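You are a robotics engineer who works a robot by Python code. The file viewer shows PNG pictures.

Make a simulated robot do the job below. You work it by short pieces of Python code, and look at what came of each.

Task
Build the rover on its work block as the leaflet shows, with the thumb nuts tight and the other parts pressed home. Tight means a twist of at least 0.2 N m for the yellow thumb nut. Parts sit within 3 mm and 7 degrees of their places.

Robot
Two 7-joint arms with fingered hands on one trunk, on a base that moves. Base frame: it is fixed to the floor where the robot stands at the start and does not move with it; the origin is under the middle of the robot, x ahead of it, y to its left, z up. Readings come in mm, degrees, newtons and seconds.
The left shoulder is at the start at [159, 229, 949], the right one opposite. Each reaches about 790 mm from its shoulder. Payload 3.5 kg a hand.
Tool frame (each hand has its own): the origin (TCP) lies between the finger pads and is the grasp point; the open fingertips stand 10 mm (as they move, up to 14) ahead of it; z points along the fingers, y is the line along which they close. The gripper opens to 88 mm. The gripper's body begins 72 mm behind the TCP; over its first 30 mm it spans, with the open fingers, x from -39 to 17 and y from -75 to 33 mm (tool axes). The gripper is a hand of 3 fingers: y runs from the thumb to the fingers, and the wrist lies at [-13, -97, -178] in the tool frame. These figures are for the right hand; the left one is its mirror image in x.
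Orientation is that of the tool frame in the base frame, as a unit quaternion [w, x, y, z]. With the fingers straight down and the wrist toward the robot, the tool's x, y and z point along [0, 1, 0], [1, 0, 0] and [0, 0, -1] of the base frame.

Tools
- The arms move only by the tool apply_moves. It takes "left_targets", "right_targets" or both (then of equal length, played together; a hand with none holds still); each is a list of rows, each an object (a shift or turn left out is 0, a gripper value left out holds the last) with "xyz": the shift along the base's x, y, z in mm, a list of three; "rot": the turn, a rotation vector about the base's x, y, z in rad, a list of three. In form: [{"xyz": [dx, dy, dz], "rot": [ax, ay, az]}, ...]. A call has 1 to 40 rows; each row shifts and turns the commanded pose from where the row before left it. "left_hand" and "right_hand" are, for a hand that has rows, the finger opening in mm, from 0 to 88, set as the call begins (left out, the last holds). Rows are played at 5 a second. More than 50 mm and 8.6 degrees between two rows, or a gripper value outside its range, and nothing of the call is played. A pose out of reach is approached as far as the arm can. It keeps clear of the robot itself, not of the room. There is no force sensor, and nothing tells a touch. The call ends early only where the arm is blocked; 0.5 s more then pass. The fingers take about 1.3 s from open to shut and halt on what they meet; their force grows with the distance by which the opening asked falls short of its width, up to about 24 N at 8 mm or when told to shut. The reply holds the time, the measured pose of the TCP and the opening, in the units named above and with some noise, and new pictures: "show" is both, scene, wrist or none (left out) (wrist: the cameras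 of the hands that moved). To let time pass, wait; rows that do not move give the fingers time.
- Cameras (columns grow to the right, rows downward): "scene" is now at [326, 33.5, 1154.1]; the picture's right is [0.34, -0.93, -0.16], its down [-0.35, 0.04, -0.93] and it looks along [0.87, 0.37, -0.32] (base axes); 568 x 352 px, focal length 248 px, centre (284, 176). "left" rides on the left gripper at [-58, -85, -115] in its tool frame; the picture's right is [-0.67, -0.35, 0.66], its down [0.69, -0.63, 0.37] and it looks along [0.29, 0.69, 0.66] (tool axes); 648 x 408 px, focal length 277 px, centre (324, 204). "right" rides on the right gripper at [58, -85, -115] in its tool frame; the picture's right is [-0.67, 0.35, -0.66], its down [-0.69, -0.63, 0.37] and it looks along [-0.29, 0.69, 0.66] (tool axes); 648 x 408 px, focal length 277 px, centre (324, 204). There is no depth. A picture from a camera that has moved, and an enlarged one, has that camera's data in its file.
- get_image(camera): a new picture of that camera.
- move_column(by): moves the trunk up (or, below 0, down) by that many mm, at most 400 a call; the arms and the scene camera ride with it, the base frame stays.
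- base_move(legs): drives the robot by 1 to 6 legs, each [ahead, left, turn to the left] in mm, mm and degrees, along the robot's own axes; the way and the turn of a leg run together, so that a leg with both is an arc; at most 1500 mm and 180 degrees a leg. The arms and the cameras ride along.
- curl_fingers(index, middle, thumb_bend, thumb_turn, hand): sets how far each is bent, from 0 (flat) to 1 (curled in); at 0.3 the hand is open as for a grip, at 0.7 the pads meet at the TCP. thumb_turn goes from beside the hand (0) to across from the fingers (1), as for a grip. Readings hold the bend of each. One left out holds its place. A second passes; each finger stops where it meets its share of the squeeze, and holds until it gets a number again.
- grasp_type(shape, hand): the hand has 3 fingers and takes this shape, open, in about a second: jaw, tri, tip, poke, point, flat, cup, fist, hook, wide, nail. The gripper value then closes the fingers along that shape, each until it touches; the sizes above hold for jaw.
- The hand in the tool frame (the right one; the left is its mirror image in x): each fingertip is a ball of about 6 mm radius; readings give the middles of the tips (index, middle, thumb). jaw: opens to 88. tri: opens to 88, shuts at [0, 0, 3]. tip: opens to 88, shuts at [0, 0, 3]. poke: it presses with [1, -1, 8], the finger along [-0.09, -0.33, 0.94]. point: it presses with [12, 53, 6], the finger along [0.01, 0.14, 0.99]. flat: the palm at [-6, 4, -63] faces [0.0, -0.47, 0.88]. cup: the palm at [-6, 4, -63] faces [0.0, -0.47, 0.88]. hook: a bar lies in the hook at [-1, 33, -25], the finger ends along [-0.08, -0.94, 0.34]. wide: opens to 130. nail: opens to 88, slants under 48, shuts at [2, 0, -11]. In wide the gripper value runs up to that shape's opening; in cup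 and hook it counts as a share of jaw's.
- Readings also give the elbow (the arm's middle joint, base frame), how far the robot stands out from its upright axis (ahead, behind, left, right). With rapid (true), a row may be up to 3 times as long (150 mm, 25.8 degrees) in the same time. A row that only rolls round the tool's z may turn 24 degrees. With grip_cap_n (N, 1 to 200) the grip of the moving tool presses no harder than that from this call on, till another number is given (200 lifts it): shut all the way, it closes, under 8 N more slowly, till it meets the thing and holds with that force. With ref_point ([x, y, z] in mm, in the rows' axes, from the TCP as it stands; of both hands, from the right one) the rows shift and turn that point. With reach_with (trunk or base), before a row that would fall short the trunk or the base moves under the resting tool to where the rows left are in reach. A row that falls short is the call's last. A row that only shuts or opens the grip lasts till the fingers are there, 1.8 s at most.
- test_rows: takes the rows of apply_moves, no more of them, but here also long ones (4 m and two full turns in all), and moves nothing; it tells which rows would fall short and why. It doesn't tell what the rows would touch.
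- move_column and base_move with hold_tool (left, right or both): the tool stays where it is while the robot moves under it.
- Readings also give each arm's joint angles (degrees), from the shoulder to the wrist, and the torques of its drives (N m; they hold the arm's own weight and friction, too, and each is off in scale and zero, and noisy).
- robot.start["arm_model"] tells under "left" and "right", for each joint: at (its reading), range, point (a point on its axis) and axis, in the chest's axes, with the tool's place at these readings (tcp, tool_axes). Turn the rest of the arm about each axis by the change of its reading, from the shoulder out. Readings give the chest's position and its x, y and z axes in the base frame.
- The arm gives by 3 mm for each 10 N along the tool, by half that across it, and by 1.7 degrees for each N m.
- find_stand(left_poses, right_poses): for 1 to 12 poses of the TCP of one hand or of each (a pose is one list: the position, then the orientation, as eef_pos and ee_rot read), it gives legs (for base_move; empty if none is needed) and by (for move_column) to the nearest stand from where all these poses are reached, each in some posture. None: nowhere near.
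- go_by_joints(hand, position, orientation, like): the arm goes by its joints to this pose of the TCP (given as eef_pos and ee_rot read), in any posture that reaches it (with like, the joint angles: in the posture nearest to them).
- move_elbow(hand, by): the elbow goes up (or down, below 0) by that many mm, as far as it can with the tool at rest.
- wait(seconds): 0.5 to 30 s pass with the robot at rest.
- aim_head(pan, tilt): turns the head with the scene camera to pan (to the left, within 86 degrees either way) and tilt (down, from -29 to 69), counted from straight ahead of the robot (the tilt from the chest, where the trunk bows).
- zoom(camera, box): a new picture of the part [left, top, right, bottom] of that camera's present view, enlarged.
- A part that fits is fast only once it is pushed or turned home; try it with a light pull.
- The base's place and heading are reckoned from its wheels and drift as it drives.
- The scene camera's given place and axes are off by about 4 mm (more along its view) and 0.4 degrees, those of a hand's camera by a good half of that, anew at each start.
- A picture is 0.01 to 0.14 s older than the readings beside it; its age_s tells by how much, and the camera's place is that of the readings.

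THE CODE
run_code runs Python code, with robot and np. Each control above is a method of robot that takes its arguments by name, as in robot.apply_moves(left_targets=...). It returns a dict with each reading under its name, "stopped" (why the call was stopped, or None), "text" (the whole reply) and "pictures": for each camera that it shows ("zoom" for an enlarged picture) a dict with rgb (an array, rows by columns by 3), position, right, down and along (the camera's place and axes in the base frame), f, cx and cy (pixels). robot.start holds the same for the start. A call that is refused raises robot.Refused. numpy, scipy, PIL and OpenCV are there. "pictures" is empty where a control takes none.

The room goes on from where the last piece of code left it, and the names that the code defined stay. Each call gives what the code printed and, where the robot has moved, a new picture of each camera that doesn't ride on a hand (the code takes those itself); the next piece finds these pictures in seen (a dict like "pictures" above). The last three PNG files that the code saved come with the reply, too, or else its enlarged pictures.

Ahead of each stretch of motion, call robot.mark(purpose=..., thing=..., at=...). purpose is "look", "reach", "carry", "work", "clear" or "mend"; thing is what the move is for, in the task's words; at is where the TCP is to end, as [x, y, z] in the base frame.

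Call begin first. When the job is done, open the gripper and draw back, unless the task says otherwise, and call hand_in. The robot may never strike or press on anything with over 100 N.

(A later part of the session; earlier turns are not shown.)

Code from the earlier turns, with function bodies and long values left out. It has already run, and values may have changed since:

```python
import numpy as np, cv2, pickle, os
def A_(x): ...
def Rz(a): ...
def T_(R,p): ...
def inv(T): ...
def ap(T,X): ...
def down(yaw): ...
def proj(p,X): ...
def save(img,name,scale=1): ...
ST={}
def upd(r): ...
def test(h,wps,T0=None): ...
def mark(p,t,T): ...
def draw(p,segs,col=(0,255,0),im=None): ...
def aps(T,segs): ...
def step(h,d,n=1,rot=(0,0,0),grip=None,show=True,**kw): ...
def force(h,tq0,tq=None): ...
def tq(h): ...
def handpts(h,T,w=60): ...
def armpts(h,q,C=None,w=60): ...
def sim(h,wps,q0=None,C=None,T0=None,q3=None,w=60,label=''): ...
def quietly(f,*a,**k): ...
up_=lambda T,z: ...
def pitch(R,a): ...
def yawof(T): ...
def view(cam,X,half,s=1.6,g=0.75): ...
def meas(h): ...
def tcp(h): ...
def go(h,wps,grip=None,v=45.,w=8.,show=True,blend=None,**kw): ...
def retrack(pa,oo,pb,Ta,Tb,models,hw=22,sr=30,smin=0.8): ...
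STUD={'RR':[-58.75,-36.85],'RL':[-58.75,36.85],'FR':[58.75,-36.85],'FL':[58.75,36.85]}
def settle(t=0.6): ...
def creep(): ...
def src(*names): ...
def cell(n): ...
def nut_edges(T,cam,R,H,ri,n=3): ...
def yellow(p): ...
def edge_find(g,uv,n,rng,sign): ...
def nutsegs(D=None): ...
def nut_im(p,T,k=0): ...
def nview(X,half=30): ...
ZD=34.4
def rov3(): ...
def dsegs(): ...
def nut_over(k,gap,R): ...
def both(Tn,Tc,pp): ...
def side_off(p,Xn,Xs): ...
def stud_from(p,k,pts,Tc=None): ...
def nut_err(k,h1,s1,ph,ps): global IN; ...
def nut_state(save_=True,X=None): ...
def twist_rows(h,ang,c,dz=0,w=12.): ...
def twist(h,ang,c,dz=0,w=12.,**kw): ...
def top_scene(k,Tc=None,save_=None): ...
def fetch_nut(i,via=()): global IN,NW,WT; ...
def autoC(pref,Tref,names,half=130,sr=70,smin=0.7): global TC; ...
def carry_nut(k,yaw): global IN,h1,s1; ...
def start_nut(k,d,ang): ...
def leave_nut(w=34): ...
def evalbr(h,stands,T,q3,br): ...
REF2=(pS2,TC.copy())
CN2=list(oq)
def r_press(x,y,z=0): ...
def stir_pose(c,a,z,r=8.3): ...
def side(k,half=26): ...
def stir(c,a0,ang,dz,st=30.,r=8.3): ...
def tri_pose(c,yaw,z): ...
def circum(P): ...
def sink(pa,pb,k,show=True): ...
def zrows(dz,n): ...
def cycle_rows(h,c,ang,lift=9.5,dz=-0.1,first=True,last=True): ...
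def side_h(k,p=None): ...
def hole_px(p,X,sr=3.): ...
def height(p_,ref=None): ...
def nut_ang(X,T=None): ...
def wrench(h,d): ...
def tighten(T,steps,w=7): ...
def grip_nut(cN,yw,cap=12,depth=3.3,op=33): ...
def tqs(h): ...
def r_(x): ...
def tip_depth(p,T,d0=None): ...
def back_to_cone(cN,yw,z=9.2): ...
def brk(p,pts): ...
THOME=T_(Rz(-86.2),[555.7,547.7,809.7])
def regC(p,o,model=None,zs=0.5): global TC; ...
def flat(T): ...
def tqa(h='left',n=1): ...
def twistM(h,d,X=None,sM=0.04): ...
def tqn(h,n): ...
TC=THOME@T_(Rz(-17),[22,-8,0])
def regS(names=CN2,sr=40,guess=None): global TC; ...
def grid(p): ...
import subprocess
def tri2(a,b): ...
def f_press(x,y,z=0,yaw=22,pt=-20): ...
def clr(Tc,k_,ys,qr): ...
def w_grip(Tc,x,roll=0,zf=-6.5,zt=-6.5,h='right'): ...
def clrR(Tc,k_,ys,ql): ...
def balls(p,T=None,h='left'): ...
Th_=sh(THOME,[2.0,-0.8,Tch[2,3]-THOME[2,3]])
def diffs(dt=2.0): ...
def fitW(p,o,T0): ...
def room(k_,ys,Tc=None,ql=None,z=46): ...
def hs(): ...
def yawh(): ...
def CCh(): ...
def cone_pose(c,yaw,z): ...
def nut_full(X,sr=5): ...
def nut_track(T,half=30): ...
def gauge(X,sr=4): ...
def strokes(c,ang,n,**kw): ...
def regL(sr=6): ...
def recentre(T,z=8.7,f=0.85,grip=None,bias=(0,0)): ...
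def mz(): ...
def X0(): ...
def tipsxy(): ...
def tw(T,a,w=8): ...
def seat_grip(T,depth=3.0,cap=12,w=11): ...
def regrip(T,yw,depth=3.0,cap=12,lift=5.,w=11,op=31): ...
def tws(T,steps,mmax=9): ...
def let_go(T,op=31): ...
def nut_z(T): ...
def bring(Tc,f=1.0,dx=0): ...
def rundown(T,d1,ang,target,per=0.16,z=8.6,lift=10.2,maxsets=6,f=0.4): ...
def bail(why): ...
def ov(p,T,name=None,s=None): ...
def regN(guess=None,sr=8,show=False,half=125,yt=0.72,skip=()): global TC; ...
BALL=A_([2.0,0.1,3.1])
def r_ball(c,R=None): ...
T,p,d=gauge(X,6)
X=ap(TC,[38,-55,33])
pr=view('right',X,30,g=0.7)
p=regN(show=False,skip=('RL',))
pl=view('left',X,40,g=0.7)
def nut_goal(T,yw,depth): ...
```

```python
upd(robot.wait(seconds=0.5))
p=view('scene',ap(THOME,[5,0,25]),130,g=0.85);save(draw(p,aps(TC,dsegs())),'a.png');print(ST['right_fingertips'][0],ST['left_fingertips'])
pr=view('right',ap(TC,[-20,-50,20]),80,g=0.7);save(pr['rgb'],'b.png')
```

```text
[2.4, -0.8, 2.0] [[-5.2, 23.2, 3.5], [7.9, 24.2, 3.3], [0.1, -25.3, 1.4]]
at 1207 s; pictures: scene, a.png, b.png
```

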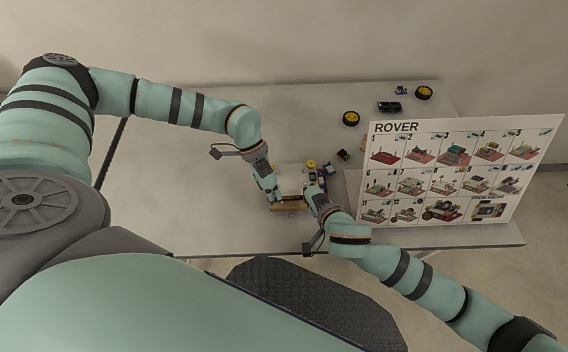

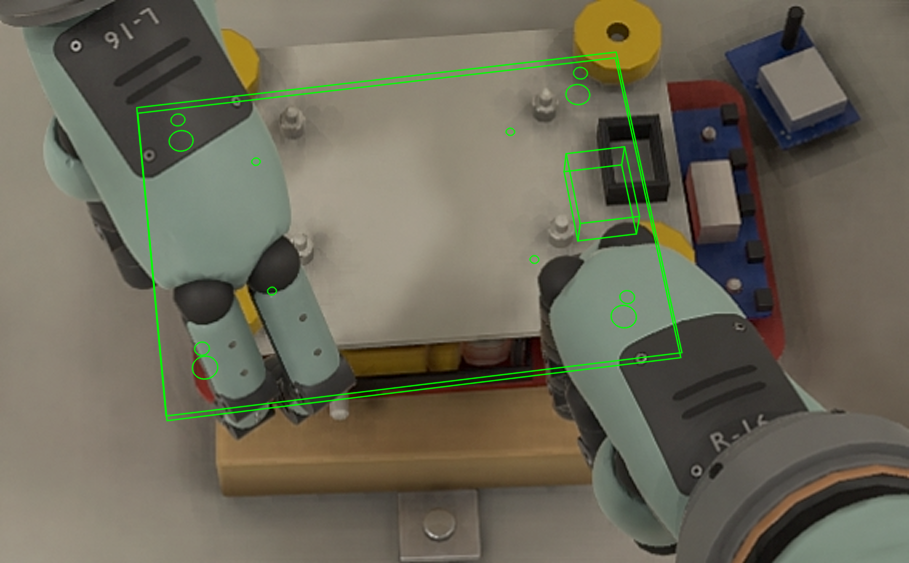

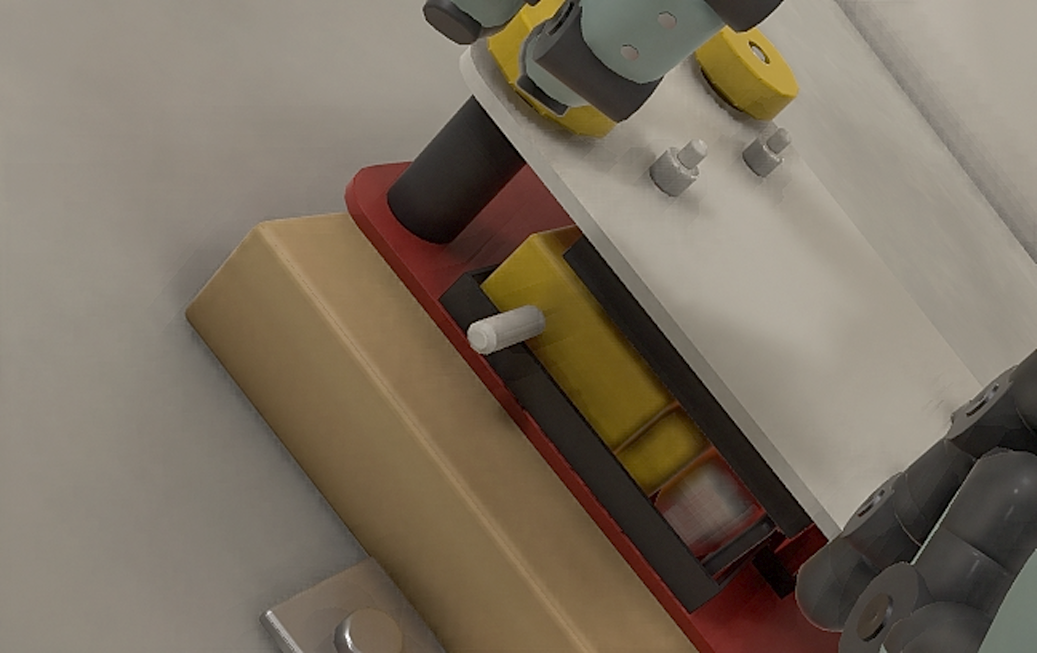

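```python
p=regN(THOME@T_(Rz(2.5),[-1,26,0]),show=False,skip=('RL','RR'),yt=0.3) if False else None
try:
    G=THOME@T_(Rz(2.5),[-1,26,0]);p=view('scene',ap(G,[5,0,25]),125,g=0.85);M=rov3();pref,Tref=REF2
    oo=retrack(pref,{'C':{n:proj(pref,ap(Tref,M[n])) for n in CN2}},p,{'C':Tref},{'C':flat(G)},{'C':M},hw=16,sr=22,smin=0.8)['C'];print(oo.keys())
    TC=G;regC(p,oo,M);D=inv(THOME)@TC;print(D[:2,3],yawof(D));save(draw(p,aps(TC,dsegs())),'a.png')
except Exception as e: print(e)
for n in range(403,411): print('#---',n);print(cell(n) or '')
```

```text
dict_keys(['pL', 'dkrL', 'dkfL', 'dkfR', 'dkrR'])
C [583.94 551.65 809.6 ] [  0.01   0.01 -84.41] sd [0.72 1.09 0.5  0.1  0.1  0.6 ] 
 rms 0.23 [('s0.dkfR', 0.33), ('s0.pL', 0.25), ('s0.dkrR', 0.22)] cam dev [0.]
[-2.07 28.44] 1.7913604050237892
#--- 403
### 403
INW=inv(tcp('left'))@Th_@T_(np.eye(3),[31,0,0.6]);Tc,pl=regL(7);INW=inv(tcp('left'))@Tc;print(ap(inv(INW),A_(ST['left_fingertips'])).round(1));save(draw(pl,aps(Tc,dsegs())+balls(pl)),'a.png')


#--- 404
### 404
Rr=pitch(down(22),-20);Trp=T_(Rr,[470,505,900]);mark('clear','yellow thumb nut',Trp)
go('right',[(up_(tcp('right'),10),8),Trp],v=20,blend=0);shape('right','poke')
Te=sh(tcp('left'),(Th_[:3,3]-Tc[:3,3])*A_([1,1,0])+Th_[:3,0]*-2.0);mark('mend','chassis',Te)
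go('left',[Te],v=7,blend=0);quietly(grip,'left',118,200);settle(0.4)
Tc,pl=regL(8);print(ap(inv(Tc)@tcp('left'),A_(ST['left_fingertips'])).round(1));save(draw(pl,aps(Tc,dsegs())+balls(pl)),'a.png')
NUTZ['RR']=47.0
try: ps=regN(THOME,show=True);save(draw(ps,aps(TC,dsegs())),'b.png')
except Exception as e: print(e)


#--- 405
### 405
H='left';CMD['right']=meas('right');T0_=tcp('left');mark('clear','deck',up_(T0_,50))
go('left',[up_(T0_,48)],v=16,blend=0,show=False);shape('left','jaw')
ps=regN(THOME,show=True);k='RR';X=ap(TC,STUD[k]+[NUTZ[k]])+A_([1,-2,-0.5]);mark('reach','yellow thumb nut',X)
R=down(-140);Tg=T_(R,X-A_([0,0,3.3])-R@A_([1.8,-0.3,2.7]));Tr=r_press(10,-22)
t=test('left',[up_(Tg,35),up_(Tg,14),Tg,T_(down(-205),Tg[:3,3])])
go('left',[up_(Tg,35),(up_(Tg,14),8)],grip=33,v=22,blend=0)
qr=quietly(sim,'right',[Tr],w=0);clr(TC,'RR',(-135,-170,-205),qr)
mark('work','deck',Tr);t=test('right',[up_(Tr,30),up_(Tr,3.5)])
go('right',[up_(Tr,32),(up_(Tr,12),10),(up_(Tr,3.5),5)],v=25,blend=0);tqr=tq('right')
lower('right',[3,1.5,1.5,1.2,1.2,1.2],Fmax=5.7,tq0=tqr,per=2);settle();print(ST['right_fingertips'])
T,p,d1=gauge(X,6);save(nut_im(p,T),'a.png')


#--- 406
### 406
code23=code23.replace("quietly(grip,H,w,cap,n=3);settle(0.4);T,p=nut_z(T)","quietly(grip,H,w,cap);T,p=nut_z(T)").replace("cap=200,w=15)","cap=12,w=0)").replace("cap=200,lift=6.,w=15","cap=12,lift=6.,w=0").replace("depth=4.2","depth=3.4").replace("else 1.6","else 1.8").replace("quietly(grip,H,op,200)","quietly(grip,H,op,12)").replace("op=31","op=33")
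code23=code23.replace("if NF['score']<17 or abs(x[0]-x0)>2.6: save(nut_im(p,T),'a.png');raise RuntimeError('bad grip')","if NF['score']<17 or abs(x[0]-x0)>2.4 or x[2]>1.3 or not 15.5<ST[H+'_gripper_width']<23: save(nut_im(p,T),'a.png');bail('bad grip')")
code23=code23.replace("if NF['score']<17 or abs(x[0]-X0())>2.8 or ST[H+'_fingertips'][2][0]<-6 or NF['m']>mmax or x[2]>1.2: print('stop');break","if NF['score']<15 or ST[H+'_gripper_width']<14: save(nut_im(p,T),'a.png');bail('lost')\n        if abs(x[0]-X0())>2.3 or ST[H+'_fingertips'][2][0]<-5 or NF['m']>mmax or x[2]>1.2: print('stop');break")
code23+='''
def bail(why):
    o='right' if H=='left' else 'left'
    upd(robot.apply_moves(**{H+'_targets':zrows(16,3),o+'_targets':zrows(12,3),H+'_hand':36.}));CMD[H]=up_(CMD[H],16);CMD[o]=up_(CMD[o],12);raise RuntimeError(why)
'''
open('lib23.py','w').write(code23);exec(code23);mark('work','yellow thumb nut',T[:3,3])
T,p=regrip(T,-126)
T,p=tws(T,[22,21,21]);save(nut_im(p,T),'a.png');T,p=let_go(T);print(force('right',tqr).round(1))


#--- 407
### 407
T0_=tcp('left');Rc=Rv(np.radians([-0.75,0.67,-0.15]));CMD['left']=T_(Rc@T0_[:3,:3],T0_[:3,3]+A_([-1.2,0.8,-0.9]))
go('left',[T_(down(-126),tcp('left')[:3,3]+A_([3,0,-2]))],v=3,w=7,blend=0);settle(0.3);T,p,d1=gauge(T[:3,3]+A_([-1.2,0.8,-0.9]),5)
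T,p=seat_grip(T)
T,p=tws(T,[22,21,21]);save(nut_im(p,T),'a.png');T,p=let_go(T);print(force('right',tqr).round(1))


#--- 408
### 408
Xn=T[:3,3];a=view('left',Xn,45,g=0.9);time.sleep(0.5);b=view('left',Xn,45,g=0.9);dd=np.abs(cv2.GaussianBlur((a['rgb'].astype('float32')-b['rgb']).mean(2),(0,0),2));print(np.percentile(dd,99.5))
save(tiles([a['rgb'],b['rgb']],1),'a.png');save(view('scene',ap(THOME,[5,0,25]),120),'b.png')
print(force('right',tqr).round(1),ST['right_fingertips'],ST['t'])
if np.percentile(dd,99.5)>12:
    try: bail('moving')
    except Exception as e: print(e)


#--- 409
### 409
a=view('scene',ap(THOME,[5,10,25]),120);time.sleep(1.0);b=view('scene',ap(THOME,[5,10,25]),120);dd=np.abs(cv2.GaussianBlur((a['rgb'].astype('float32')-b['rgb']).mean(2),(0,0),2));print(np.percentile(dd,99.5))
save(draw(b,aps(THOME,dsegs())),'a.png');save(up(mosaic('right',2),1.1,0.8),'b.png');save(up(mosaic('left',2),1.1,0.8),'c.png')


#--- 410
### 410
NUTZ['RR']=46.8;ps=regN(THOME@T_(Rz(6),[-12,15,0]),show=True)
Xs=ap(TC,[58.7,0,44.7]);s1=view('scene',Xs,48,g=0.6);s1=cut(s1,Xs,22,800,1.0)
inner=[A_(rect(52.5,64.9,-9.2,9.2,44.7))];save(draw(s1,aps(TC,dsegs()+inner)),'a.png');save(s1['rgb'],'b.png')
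at 1207 s; pictures: a.png
```

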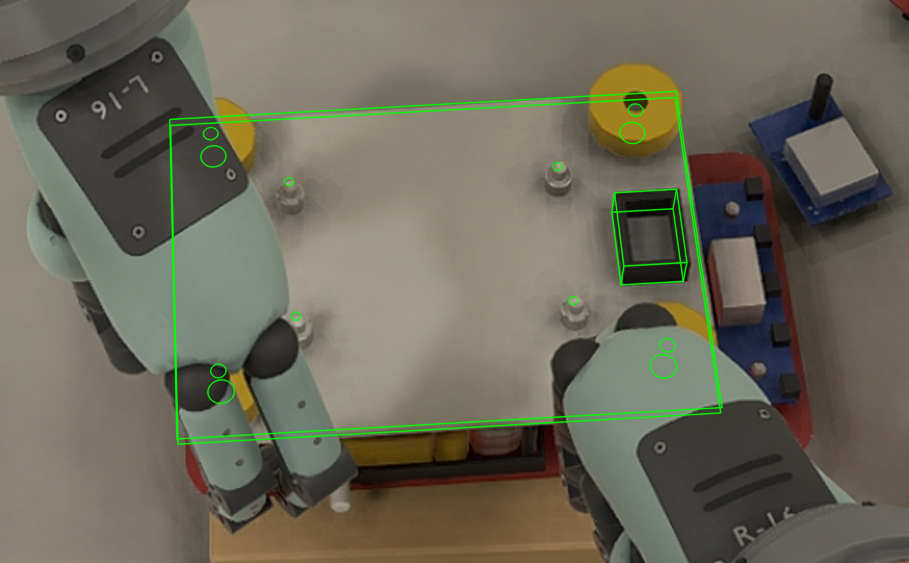

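```python
import io,contextlib
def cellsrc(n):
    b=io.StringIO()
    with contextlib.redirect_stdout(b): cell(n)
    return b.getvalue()
for n in range(330,403):
    s=cellsrc(n)
    ls=[l[:230] for l in s.split('\n') if any(k in l for k in("'poke'","Rr=","r_press(","'fist'","'flat'","Fmax"))]
    if ls: print(n,' | '.join(ls)[:420])
```

```text
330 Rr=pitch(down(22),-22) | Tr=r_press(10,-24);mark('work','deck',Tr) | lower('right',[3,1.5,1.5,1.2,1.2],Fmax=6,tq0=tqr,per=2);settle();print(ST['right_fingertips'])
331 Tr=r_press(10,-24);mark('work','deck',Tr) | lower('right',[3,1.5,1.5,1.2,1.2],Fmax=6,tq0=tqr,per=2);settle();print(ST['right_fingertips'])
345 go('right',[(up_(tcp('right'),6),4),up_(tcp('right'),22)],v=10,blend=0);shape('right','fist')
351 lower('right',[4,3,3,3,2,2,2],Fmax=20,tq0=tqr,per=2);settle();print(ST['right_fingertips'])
at 1207 s; pictures: none, as the robot has not moved
```

```python
for n in list(range(338,358)): print(cellsrc(n)[:520].strip())
```

```text
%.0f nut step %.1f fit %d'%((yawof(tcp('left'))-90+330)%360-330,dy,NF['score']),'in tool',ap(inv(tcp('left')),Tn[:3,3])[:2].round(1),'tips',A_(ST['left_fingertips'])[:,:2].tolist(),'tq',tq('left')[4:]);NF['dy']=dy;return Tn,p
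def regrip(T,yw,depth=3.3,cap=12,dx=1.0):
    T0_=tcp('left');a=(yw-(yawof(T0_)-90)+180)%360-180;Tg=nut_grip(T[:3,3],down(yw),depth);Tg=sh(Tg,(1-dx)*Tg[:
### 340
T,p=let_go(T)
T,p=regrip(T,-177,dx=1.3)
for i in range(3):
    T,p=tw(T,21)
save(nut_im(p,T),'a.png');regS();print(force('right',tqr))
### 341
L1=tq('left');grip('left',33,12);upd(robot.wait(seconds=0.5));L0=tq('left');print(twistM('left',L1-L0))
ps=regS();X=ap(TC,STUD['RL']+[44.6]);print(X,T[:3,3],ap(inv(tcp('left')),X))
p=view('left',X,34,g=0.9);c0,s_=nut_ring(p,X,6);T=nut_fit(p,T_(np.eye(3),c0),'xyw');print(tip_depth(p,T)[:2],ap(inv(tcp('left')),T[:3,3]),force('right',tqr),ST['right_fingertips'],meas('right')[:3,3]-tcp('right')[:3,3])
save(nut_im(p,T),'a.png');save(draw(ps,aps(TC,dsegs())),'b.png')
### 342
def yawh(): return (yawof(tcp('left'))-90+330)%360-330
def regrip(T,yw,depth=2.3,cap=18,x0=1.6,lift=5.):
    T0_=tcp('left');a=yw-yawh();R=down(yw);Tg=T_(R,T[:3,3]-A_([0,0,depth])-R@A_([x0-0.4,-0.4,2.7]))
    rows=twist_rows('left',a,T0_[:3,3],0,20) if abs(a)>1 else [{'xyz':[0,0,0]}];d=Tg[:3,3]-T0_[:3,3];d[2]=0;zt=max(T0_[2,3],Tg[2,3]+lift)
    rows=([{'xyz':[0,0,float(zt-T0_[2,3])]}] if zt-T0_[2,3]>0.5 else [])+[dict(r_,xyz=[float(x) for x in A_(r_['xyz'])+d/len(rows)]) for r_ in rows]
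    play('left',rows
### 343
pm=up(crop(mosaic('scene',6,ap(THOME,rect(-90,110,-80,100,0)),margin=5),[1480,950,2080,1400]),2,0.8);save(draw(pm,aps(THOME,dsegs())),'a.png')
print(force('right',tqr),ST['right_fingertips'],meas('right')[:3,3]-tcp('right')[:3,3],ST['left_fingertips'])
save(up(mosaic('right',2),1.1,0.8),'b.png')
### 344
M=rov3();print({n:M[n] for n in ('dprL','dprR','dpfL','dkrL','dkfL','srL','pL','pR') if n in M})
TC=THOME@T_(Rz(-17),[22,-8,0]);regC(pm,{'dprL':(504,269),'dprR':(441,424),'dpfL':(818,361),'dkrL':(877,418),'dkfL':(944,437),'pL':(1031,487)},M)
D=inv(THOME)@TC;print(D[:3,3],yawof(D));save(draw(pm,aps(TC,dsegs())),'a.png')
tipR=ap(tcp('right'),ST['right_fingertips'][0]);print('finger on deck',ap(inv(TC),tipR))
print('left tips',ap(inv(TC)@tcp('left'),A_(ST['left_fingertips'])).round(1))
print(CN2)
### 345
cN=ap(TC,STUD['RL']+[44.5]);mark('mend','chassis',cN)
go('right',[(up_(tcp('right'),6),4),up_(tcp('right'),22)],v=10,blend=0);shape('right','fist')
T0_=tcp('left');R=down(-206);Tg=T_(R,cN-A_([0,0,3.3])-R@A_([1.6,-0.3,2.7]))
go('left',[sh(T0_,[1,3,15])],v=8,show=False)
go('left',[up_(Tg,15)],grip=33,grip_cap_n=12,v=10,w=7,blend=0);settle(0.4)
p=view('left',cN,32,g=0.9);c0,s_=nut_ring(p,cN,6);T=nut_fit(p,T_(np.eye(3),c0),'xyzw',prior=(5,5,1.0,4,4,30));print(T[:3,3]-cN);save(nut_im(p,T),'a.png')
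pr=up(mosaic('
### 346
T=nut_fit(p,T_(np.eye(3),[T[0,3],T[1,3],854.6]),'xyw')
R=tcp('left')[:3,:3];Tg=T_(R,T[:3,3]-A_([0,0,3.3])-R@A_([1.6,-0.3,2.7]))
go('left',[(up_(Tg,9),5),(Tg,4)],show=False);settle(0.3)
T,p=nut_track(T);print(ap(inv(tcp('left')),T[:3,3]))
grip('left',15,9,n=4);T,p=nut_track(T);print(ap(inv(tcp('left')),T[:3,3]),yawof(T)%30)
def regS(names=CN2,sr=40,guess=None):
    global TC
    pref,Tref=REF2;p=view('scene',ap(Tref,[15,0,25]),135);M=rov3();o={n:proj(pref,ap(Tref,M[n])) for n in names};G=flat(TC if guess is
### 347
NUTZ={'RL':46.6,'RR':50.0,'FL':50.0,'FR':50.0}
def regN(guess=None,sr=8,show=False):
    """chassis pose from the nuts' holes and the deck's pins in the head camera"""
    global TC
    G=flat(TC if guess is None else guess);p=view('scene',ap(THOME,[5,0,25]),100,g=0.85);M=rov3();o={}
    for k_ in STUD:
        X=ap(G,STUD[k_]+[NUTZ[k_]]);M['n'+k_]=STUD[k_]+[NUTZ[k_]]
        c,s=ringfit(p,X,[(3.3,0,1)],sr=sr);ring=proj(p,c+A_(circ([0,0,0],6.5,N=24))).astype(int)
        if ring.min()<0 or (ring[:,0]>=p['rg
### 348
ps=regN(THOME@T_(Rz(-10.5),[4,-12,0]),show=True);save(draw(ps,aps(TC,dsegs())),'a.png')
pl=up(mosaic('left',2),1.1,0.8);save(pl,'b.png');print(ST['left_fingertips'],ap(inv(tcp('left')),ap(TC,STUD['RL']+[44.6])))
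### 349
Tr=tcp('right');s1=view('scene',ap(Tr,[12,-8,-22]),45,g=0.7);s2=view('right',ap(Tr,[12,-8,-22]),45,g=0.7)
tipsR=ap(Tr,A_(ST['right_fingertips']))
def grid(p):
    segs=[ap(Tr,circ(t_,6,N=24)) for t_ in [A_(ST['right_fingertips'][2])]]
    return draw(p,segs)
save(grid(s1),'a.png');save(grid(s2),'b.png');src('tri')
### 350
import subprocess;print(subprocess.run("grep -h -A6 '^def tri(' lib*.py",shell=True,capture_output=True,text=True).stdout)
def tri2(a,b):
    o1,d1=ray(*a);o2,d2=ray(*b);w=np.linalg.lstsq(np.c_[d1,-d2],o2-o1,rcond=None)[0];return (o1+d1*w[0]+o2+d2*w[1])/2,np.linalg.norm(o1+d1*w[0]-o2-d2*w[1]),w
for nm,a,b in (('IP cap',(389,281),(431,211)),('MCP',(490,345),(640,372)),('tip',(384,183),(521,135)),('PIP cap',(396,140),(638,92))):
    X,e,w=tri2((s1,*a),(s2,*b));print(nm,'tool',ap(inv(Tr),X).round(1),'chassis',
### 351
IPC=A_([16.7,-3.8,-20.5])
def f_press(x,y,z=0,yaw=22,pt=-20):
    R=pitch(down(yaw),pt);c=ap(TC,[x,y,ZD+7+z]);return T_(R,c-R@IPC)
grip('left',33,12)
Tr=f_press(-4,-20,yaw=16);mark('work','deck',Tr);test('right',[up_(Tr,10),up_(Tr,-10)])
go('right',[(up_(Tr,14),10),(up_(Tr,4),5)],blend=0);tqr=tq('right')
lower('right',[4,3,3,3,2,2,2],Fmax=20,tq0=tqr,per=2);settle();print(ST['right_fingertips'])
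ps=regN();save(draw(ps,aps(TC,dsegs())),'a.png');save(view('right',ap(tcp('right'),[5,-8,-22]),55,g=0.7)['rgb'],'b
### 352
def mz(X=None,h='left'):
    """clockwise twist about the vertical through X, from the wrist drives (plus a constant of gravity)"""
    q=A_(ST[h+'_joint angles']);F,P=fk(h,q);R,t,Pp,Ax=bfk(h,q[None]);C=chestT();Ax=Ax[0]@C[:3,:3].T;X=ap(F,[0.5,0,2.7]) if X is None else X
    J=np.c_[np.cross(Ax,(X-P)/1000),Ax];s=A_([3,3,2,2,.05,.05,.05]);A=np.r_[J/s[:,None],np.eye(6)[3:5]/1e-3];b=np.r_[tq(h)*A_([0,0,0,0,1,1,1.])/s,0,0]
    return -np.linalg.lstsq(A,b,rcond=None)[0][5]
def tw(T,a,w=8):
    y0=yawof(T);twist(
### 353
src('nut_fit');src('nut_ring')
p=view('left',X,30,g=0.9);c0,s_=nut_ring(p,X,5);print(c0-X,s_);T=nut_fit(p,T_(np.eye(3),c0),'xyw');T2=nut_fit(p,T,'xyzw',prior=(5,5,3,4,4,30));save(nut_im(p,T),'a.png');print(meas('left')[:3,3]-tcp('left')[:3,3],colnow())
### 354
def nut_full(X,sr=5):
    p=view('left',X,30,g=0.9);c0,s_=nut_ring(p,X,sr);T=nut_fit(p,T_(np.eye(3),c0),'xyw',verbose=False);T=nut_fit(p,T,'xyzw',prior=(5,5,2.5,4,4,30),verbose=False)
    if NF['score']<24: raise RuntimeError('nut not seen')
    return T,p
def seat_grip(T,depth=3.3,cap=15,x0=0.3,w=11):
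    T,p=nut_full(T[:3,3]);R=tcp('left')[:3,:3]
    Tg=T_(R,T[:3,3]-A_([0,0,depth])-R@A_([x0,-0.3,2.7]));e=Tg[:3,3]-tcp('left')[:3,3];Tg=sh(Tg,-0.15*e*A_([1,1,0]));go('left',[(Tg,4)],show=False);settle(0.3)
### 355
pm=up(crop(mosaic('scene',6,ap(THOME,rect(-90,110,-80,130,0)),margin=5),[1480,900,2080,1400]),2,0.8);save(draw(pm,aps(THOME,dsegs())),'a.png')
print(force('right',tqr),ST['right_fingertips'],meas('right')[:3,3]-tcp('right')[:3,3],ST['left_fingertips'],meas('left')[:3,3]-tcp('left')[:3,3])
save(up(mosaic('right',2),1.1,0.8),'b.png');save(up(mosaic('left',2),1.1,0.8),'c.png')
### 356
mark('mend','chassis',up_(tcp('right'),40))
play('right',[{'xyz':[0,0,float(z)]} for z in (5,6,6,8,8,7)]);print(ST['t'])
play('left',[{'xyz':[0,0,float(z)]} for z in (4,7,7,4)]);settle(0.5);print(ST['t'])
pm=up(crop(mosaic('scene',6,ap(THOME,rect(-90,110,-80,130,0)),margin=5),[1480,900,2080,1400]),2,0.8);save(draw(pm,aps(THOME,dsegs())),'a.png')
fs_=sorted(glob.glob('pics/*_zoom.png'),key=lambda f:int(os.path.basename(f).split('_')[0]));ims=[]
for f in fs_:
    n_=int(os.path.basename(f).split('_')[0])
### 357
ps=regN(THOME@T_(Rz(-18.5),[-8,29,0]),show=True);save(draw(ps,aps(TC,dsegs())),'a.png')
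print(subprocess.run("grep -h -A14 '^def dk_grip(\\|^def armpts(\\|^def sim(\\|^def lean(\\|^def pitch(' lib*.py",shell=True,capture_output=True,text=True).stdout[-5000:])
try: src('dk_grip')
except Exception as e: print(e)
at 1207 s; pictures: none, as the robot has not moved
```

```python
Rh=pitch(down(16),-12)
def hands_gap(ql,qr):
    L=armpts('left',ql,w=36)[0];R_=armpts('right',qr,w=20)[0]
    return min((round(np.linalg.norm(a-b)-ra-rb),i,j) for i,(a,ra) in enumerate(L) for j,(b,rb) in enumerate(R_))
wps=[(r_ball(ap(TC,[36,-66,66])),20),(r_ball(ap(TC,[8,50,66]),Rh),40),(r_ball(ap(TC,[4,61,48]),Rh),15),(r_ball(ap(TC,[4,60,26]),Rh),10),(r_ball(ap(TC,[5,20,26]),Rh),6)]
ql=A_(ST['left_joint angles'])
for i in range(len(wps)):
    q=quietly(sim,'right',wps[:i+1],w=20);print(hands_gap(ql,q))
sim('right',wps);test('right',[w for w,_ in wps])
```

```text
(50, 10, 9)
(-12, 3, 5)
(-25, 3, 5)
(-20, 3, 5)
(-3, 10, 5)
 q [ 35.  21. -70. 109.  13. -64.  69.] err 0 margin 35(j4) leaf/wall/table [ 90. 485. 110.] elbow [ 236.  193. 1003.]
 q [ 55.   4. -70.  77.  29. -63.  72.] err 0 margin 27(j2) leaf/wall/table [ 85. 364. 113.] elbow [ 338.  270. 1061.]
 q [ 55.   1. -70.  70.  26. -58.  69.] err 0 margin 24(j2) leaf/wall/table [ 78. 353.  99.] elbow [ 338.  286. 1059.]
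 q [ 53.  -1. -70.  66.  23. -54.  68.] err 0 margin 22(j2) leaf/wall/table [ 74. 354.  77.] elbow [ 332.  294. 1050.]
 q [ 47.   4. -70.  78.  20. -62.  71.] err 0 margin 27(j2) leaf/wall/table [ 88. 394.  77.] elbow [ 307.  272. 1028.]
every row is in reach
right fingertips at the last pose, as now bent (base frame): [[604.0, 548.0, 837.0], [596.0, 536.0, 877.0], [594.0, 548.0, 872.0]]
at 1207 s; pictures: scene
```

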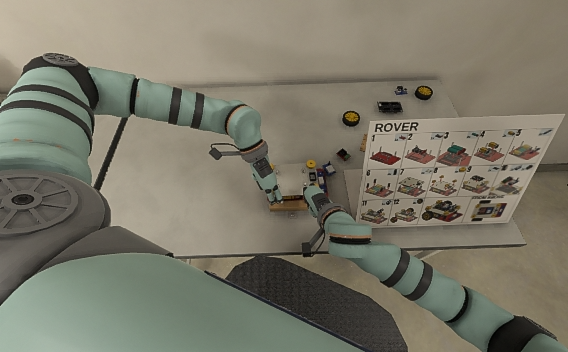

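```python
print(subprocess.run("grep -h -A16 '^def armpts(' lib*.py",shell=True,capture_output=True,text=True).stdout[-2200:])
XH=ap(Th_,STUD['RR']+[46.1])
for yw in (-126,-110,-100):
  for dy in (0,15):
    Tl=up_(nut_goal(T_(np.eye(3),XH+A_([0,dy,0])),yw,3.3),22);ql=quietly(sim,'left',[Tl],w=30)
    print(yw,dy,[hands_gap(ql,quietly(sim,'right',wps[:i+1],w=20)) for i in range(1,5)])
```

```text
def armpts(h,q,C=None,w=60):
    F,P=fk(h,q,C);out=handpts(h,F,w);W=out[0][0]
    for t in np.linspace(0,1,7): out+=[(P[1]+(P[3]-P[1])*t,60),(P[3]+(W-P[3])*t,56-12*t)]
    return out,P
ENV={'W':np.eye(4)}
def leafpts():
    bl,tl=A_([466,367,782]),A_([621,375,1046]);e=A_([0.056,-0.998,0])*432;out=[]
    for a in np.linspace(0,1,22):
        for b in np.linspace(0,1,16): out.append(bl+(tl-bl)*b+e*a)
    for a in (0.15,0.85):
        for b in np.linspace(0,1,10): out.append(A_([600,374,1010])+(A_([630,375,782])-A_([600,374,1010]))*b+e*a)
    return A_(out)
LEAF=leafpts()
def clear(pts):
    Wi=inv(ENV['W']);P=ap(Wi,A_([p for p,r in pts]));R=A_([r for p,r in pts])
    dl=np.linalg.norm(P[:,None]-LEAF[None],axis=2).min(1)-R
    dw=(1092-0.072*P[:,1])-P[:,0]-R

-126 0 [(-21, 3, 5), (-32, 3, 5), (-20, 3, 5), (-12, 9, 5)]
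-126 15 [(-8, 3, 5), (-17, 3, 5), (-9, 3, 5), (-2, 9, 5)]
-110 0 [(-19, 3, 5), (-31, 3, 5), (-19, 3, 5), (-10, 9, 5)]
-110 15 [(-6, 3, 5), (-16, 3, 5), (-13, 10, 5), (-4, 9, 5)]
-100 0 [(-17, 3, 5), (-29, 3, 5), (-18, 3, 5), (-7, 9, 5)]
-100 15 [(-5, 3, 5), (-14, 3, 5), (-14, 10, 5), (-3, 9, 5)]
at 1207 s; pictures: none, as the robot has not moved
```

```python
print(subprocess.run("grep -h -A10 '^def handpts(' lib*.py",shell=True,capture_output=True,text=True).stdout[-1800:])
for h in('left','right'): print(h,[(ap(inv(TC),a).round(0).tolist(),r) for a,r in handpts(h,tcp(h),20)])
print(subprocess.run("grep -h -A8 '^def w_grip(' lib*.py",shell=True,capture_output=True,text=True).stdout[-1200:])
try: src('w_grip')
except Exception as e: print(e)
```

```text
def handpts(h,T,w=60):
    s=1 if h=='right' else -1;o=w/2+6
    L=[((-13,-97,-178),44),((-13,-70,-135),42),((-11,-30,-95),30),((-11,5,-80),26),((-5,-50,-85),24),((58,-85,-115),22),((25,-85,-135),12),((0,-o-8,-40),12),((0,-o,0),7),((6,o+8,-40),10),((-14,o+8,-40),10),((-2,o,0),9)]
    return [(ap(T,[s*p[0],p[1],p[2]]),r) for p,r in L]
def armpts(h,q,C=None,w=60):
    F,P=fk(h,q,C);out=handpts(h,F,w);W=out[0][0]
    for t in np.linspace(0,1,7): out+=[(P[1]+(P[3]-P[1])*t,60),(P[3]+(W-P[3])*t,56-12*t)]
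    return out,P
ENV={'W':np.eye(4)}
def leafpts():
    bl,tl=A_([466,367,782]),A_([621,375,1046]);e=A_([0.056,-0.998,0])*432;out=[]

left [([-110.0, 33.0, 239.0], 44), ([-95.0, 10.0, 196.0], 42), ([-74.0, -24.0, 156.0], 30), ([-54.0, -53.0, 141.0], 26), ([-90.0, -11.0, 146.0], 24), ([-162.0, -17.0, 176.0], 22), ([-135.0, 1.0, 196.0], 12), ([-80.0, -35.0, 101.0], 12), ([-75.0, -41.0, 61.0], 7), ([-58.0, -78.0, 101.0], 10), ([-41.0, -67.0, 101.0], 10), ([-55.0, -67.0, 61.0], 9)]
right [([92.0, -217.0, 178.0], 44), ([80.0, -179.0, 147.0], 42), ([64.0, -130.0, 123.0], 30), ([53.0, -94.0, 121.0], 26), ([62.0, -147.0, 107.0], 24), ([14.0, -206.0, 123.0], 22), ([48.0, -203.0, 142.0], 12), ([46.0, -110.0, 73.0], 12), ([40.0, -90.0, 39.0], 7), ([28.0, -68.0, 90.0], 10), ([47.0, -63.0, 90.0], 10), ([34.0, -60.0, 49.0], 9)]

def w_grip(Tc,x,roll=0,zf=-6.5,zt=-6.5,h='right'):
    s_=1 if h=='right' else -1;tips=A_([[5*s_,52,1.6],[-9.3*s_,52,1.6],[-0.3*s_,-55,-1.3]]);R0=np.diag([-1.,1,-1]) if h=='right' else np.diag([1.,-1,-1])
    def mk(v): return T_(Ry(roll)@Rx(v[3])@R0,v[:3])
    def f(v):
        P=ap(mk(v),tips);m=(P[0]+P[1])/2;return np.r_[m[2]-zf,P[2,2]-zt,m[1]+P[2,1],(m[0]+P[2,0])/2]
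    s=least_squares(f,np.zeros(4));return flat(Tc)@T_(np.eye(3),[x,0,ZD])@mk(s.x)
at 1207 s; pictures: none, as the robot has not moved
```

```python
Tl=up_(nut_goal(T_(np.eye(3),XH+A_([0,8,0])),-126,3.3),22);ql=quietly(sim,'left',[Tl],w=30)
for yr in (28,34):
    Rh=pitch(down(yr),-12)
    wps=[(r_ball(ap(TC,[36,-66,66])),20),(r_ball(ap(TC,[9,50,66]),Rh),40),(r_ball(ap(TC,[5,62,48]),Rh),15),(r_ball(ap(TC,[5,61,26]),Rh),10),(r_ball(ap(TC,[6,20,26]),Rh),6)]
    print(yr,[hands_gap(ql,quietly(sim,'right',wps[:i+1],w=20)) for i in range(1,5)]);sim('right',wps)
```

```text
28 [(10, 3, 5), (2, 3, 5), (3, 10, 5), (11, 10, 5)]
 q [ 35.  21. -70. 109.  13. -64.  69.] err 0 margin 35(j4) leaf/wall/table [ 90. 485. 110.] elbow [ 236.  193. 1003.]
 q [ 57.   7. -70.  76.  37. -51.  53.] err 0 margin 30(j2) leaf/wall/table [ 64. 363. 113.] elbow [ 341.  254. 1069.]
 q [ 56.   4. -70.  68.  36. -47.  50.] err 0 margin 27(j2) leaf/wall/table [ 56. 351.  99.] elbow [ 342.  272. 1066.]
 q [ 54.   2. -70.  64.  33. -43.  48.] err 0 margin 25(j2) leaf/wall/table [ 51. 352.  77.] elbow [ 336.  280. 1057.]
 q [ 49.   7. -70.  78.  29. -50.  53.] err 0 margin 30(j2) leaf/wall/table [ 67. 393.  77.] elbow [ 312.  255. 1036.]
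34 [(22, 3, 5), (15, 3, 5), (14, 10, 5), (21, 10, 5)]
 q [ 35.  21. -70. 109.  13. -64.  69.] err 0 margin 35(j4) leaf/wall/table [ 90. 485. 110.] elbow [ 236.  193. 1003.]
 q [ 58.   8. -70.  74.  43. -46.  42.] err 0 margin 31(j2) leaf/wall/table [ 54. 363. 113.] elbow [ 343.  249. 1074.]
 q [ 57.   5. -70.  67.  43. -42.  38.] err 0 margin 28(j2) leaf/wall/table [ 46. 351.  99.] elbow [ 345.  267. 1071.]
 q [ 55.   3. -70.  63.  42. -38.  35.] err 0 margin 26(j2) leaf/wall/table [ 39. 352.  77.] elbow [ 339.  276. 1061.]
 q [ 50.   8. -70.  76.  35. -45.  42.] err 0 margin 31(j2) leaf/wall/table [ 58. 393.  77.] elbow [ 315.  249. 1041.]
at 1207 s; pictures: none, as the robot has not moved
```

```python
Rh=pitch(down(32),-12)
wps=[(r_ball(ap(TC,[37,-72,64])),20),(r_ball(ap(TC,[9,50,66]),Rh),40),(r_ball(ap(TC,[5,62,48]),Rh),15),(r_ball(ap(TC,[5,61,26]),Rh),10)]
mark('mend','chassis (draw it back to the middle of the block)',r_ball(ap(TC,[6,20,26]),Rh))
go('left',[(Tl,12)],grip=33,show=False)
go('right',wps,show=False);settle(0.3);print(ST['right_fingertips'][0])
X=ap(TC,[5,52,30]);pl=view('left',X,45,g=0.7);pr=view('right',X,40,g=0.7);save(draw(pr,aps(TC,dsegs())),'a.png');save(pl['rgb'],'b.png')
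```

```text
[2.4, -0.8, 2.0]
at 1211 s; pictures: scene, a.png, b.png
```

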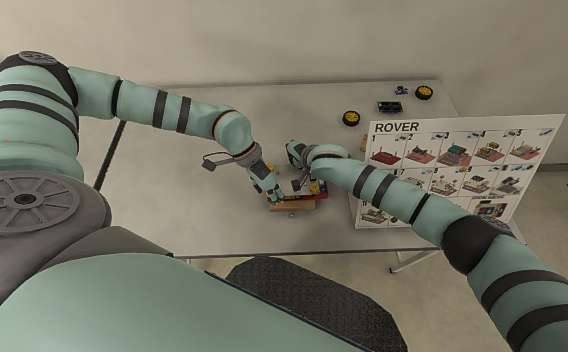

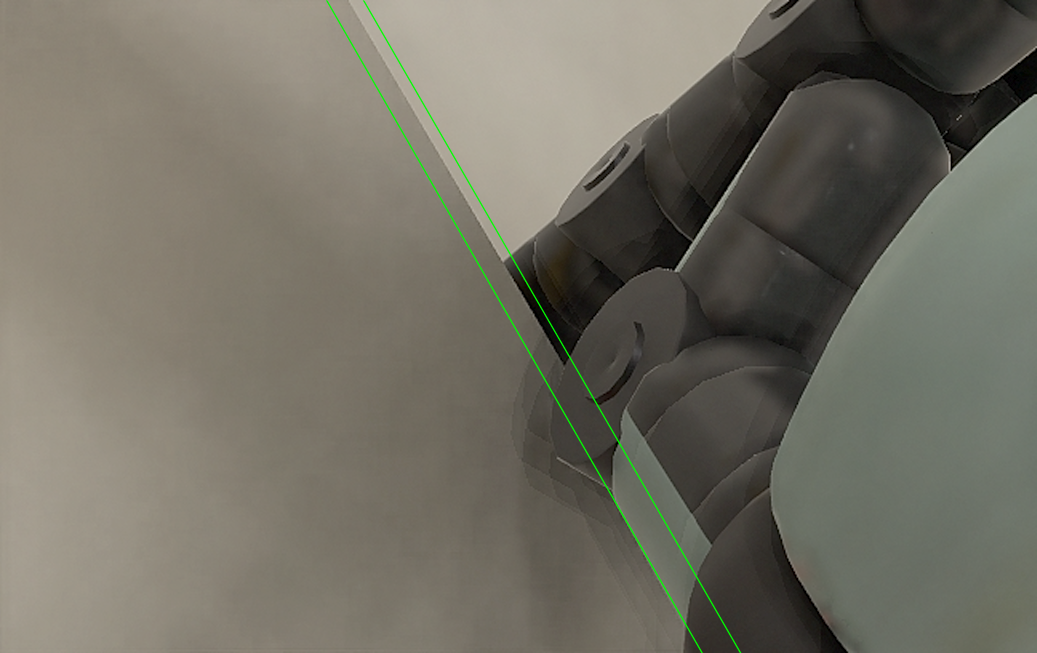

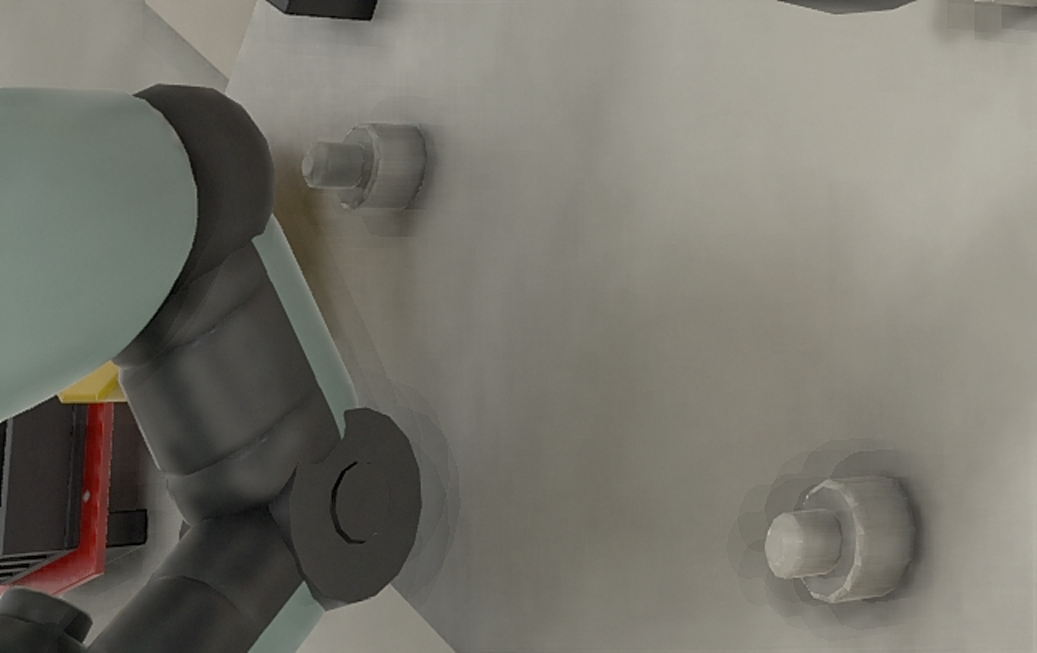

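```python
TC0=TC.copy();tq0r=tq('right')
go('right',[(r_ball(ap(TC0,[5.5,34,26.5]),Rh),5)],show=False);settle(0.3);print(ST['right_fingertips'][0],force('right',tq0r).round(1))
def regP(G,sr=22,half=125):
    """chassis pose from the patches of the reference view, with a wide search"""
    global TC
    p=view('scene',ap(G,[5,0,25]),half,g=0.85);M=rov3();pref,Tref=REF2
    oo=retrack(pref,{'C':{n:proj(pref,ap(Tref,M[n])) for n in CN2}},p,{'C':Tref},{'C':flat(G)},{'C':M},hw=16,sr=sr,smin=0.8)['C']
    TC=G.copy();quietly(regC,p,oo,M);D=inv(THOME)@TC;print(list(oo),'chassis vs home',D[:2,3].round(1),round(yawof(D),1));return p
p=view('scene',ap(THOME,[5,10,25]),125,g=0.85);save(draw(p,aps(THOME,dsegs())),'a.png')
```

```text
[2.1, 0.1, 3.2] [-2.   0.6 -1.7]
at 1213 s; pictures: scene, a.png
```

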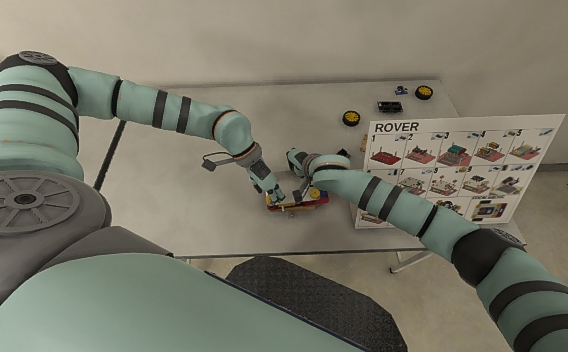

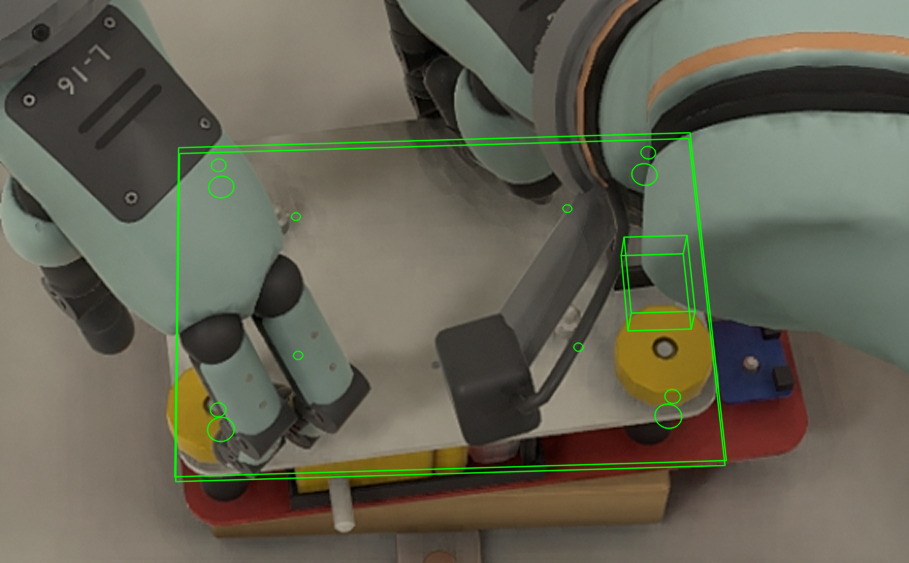

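```python
try: p=regN(THOME@T_(Rz(6),[-2,7,0]),skip=('RL','FL'),yt=0.55)
except Exception as e: print(e);p=regP(THOME@T_(Rz(6),[-2,7,0]),12)
b=ap(inv(TC),ap(tcp('right'),BALL));print('ball in chassis',b)
save(draw(p,aps(TC,dsegs())),'a.png')
wps=[(r_ball(ap(TC,[b[0]+8,b[1]+3.5,27]),Rh),10),(r_ball(ap(TC,[34,b[1]+3,27]),Rh),12),(r_ball(ap(THOME,[34,b[1]+0.5,27]),Rh),5)];sim('right',wps)
```

```text
nuts not found
['pR'] chassis vs home [-4.4  7. ] 6.0
ball in chassis [12.57 54.57 26.5 ]
 q [ 54.   8. -73.  73.  36. -42.  47.] err 0 margin 31(j2) leaf/wall/table [ 50. 375.  78.] elbow [ 332.  251. 1059.]
 q [ 54.  10. -73.  74.  37. -41.  46.] err 0 margin 33(j2) leaf/wall/table [ 38. 374.  78.] elbow [ 331.  241. 1061.]
 q [ 53.  13. -73.  78.  36. -43.  47.] err 0 margin 36(j2) leaf/wall/table [ 30. 387.  78.] elbow [ 322.  225. 1057.]
at 1213 s; pictures: a.png
```

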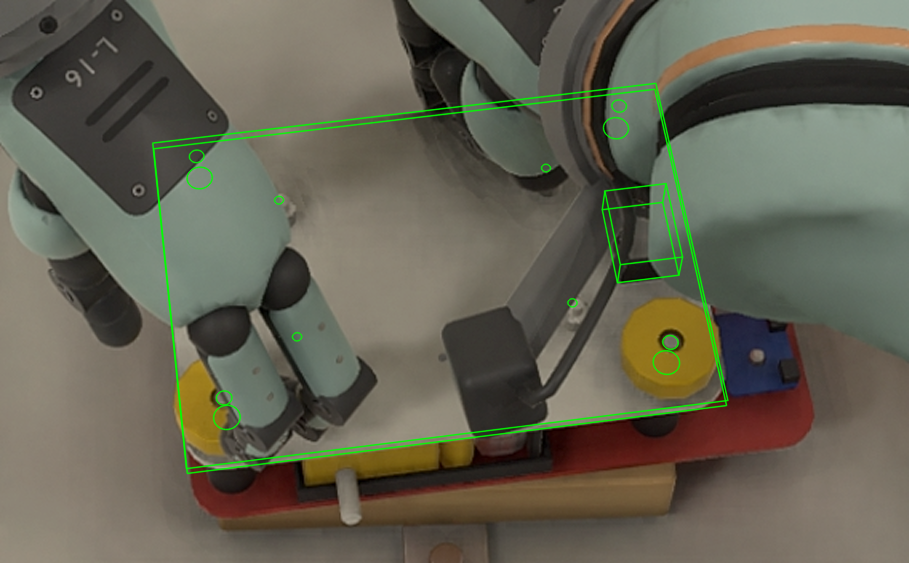

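```python
Rh2=pitch(down(25),-12);Rr=pitch(down(22),-11)
wps=[(r_ball(ap(TC,[b[0]+6,b[1]+4,27]),Rh),10),(r_ball(ap(TC,[35,b[1]+3.5,27]),Rh2),12),(r_ball(ap(THOME,[32,b[1]-0.3,27]),Rh2),5)]
go('right',wps,show=False,blend=0);
def r_press(x,y,z=0,Tc=None): return r_ball(ap(TC if Tc is None else Tc,[x,y,ZD+6+z]),Rr)
mark('reach','deck (to steady the chassis)',r_press(10,-22,0,THOME))
wps=[(r_ball(ap(THOME,[32,b[1]+4,31]),Rh2),6),(r_ball(ap(THOME,[28,b[1]+3,58]),Rh2),20),(r_press(11,-16,16,THOME),35),(r_press(10,-22,6,THOME),10)]
ql=A_(ST['left_joint angles']);print([hands_gap(ql,quietly(sim,'right',wps[:i+1],w=20)) for i in range(1,4)])
go('right',wps,show=False);settle(0.3);print(ST['right_fingertips'][0])
try: p=regN(THOME,skip=('RL',),yt=0.55)
except Exception as e: print(e);p=regP(THOME,12)
save(draw(p,aps(TC,dsegs())),'a.png')
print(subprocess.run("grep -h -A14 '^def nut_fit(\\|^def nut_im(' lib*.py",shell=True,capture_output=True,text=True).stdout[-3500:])
```

```text
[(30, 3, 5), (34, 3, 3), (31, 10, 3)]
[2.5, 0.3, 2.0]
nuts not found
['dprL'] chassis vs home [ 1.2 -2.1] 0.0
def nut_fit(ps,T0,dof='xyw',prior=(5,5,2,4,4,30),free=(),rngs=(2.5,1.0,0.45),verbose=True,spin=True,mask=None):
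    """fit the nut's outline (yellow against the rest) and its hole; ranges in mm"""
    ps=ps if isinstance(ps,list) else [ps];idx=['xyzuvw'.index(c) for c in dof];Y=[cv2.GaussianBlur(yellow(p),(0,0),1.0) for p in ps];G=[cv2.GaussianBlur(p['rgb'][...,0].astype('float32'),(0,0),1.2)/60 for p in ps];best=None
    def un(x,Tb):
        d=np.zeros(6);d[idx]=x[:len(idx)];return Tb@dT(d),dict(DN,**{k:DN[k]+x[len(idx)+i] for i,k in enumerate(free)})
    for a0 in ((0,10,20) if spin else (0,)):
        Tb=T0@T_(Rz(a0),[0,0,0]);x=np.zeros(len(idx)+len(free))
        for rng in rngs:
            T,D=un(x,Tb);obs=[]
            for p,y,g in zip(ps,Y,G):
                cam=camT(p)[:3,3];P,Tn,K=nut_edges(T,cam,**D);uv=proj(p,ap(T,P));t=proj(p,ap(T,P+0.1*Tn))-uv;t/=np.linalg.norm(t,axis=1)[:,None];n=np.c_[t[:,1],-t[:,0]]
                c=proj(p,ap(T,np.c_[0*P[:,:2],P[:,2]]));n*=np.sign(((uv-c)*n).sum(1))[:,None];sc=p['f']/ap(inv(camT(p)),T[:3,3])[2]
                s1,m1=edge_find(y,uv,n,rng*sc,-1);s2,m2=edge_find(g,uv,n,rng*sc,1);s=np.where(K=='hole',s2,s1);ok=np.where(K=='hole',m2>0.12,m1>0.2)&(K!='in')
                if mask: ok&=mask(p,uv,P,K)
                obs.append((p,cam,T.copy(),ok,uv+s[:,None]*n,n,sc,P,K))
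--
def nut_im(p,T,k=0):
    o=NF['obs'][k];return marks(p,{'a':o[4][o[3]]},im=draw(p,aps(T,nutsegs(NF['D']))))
at 1216 s; pictures: scene, a.png
```

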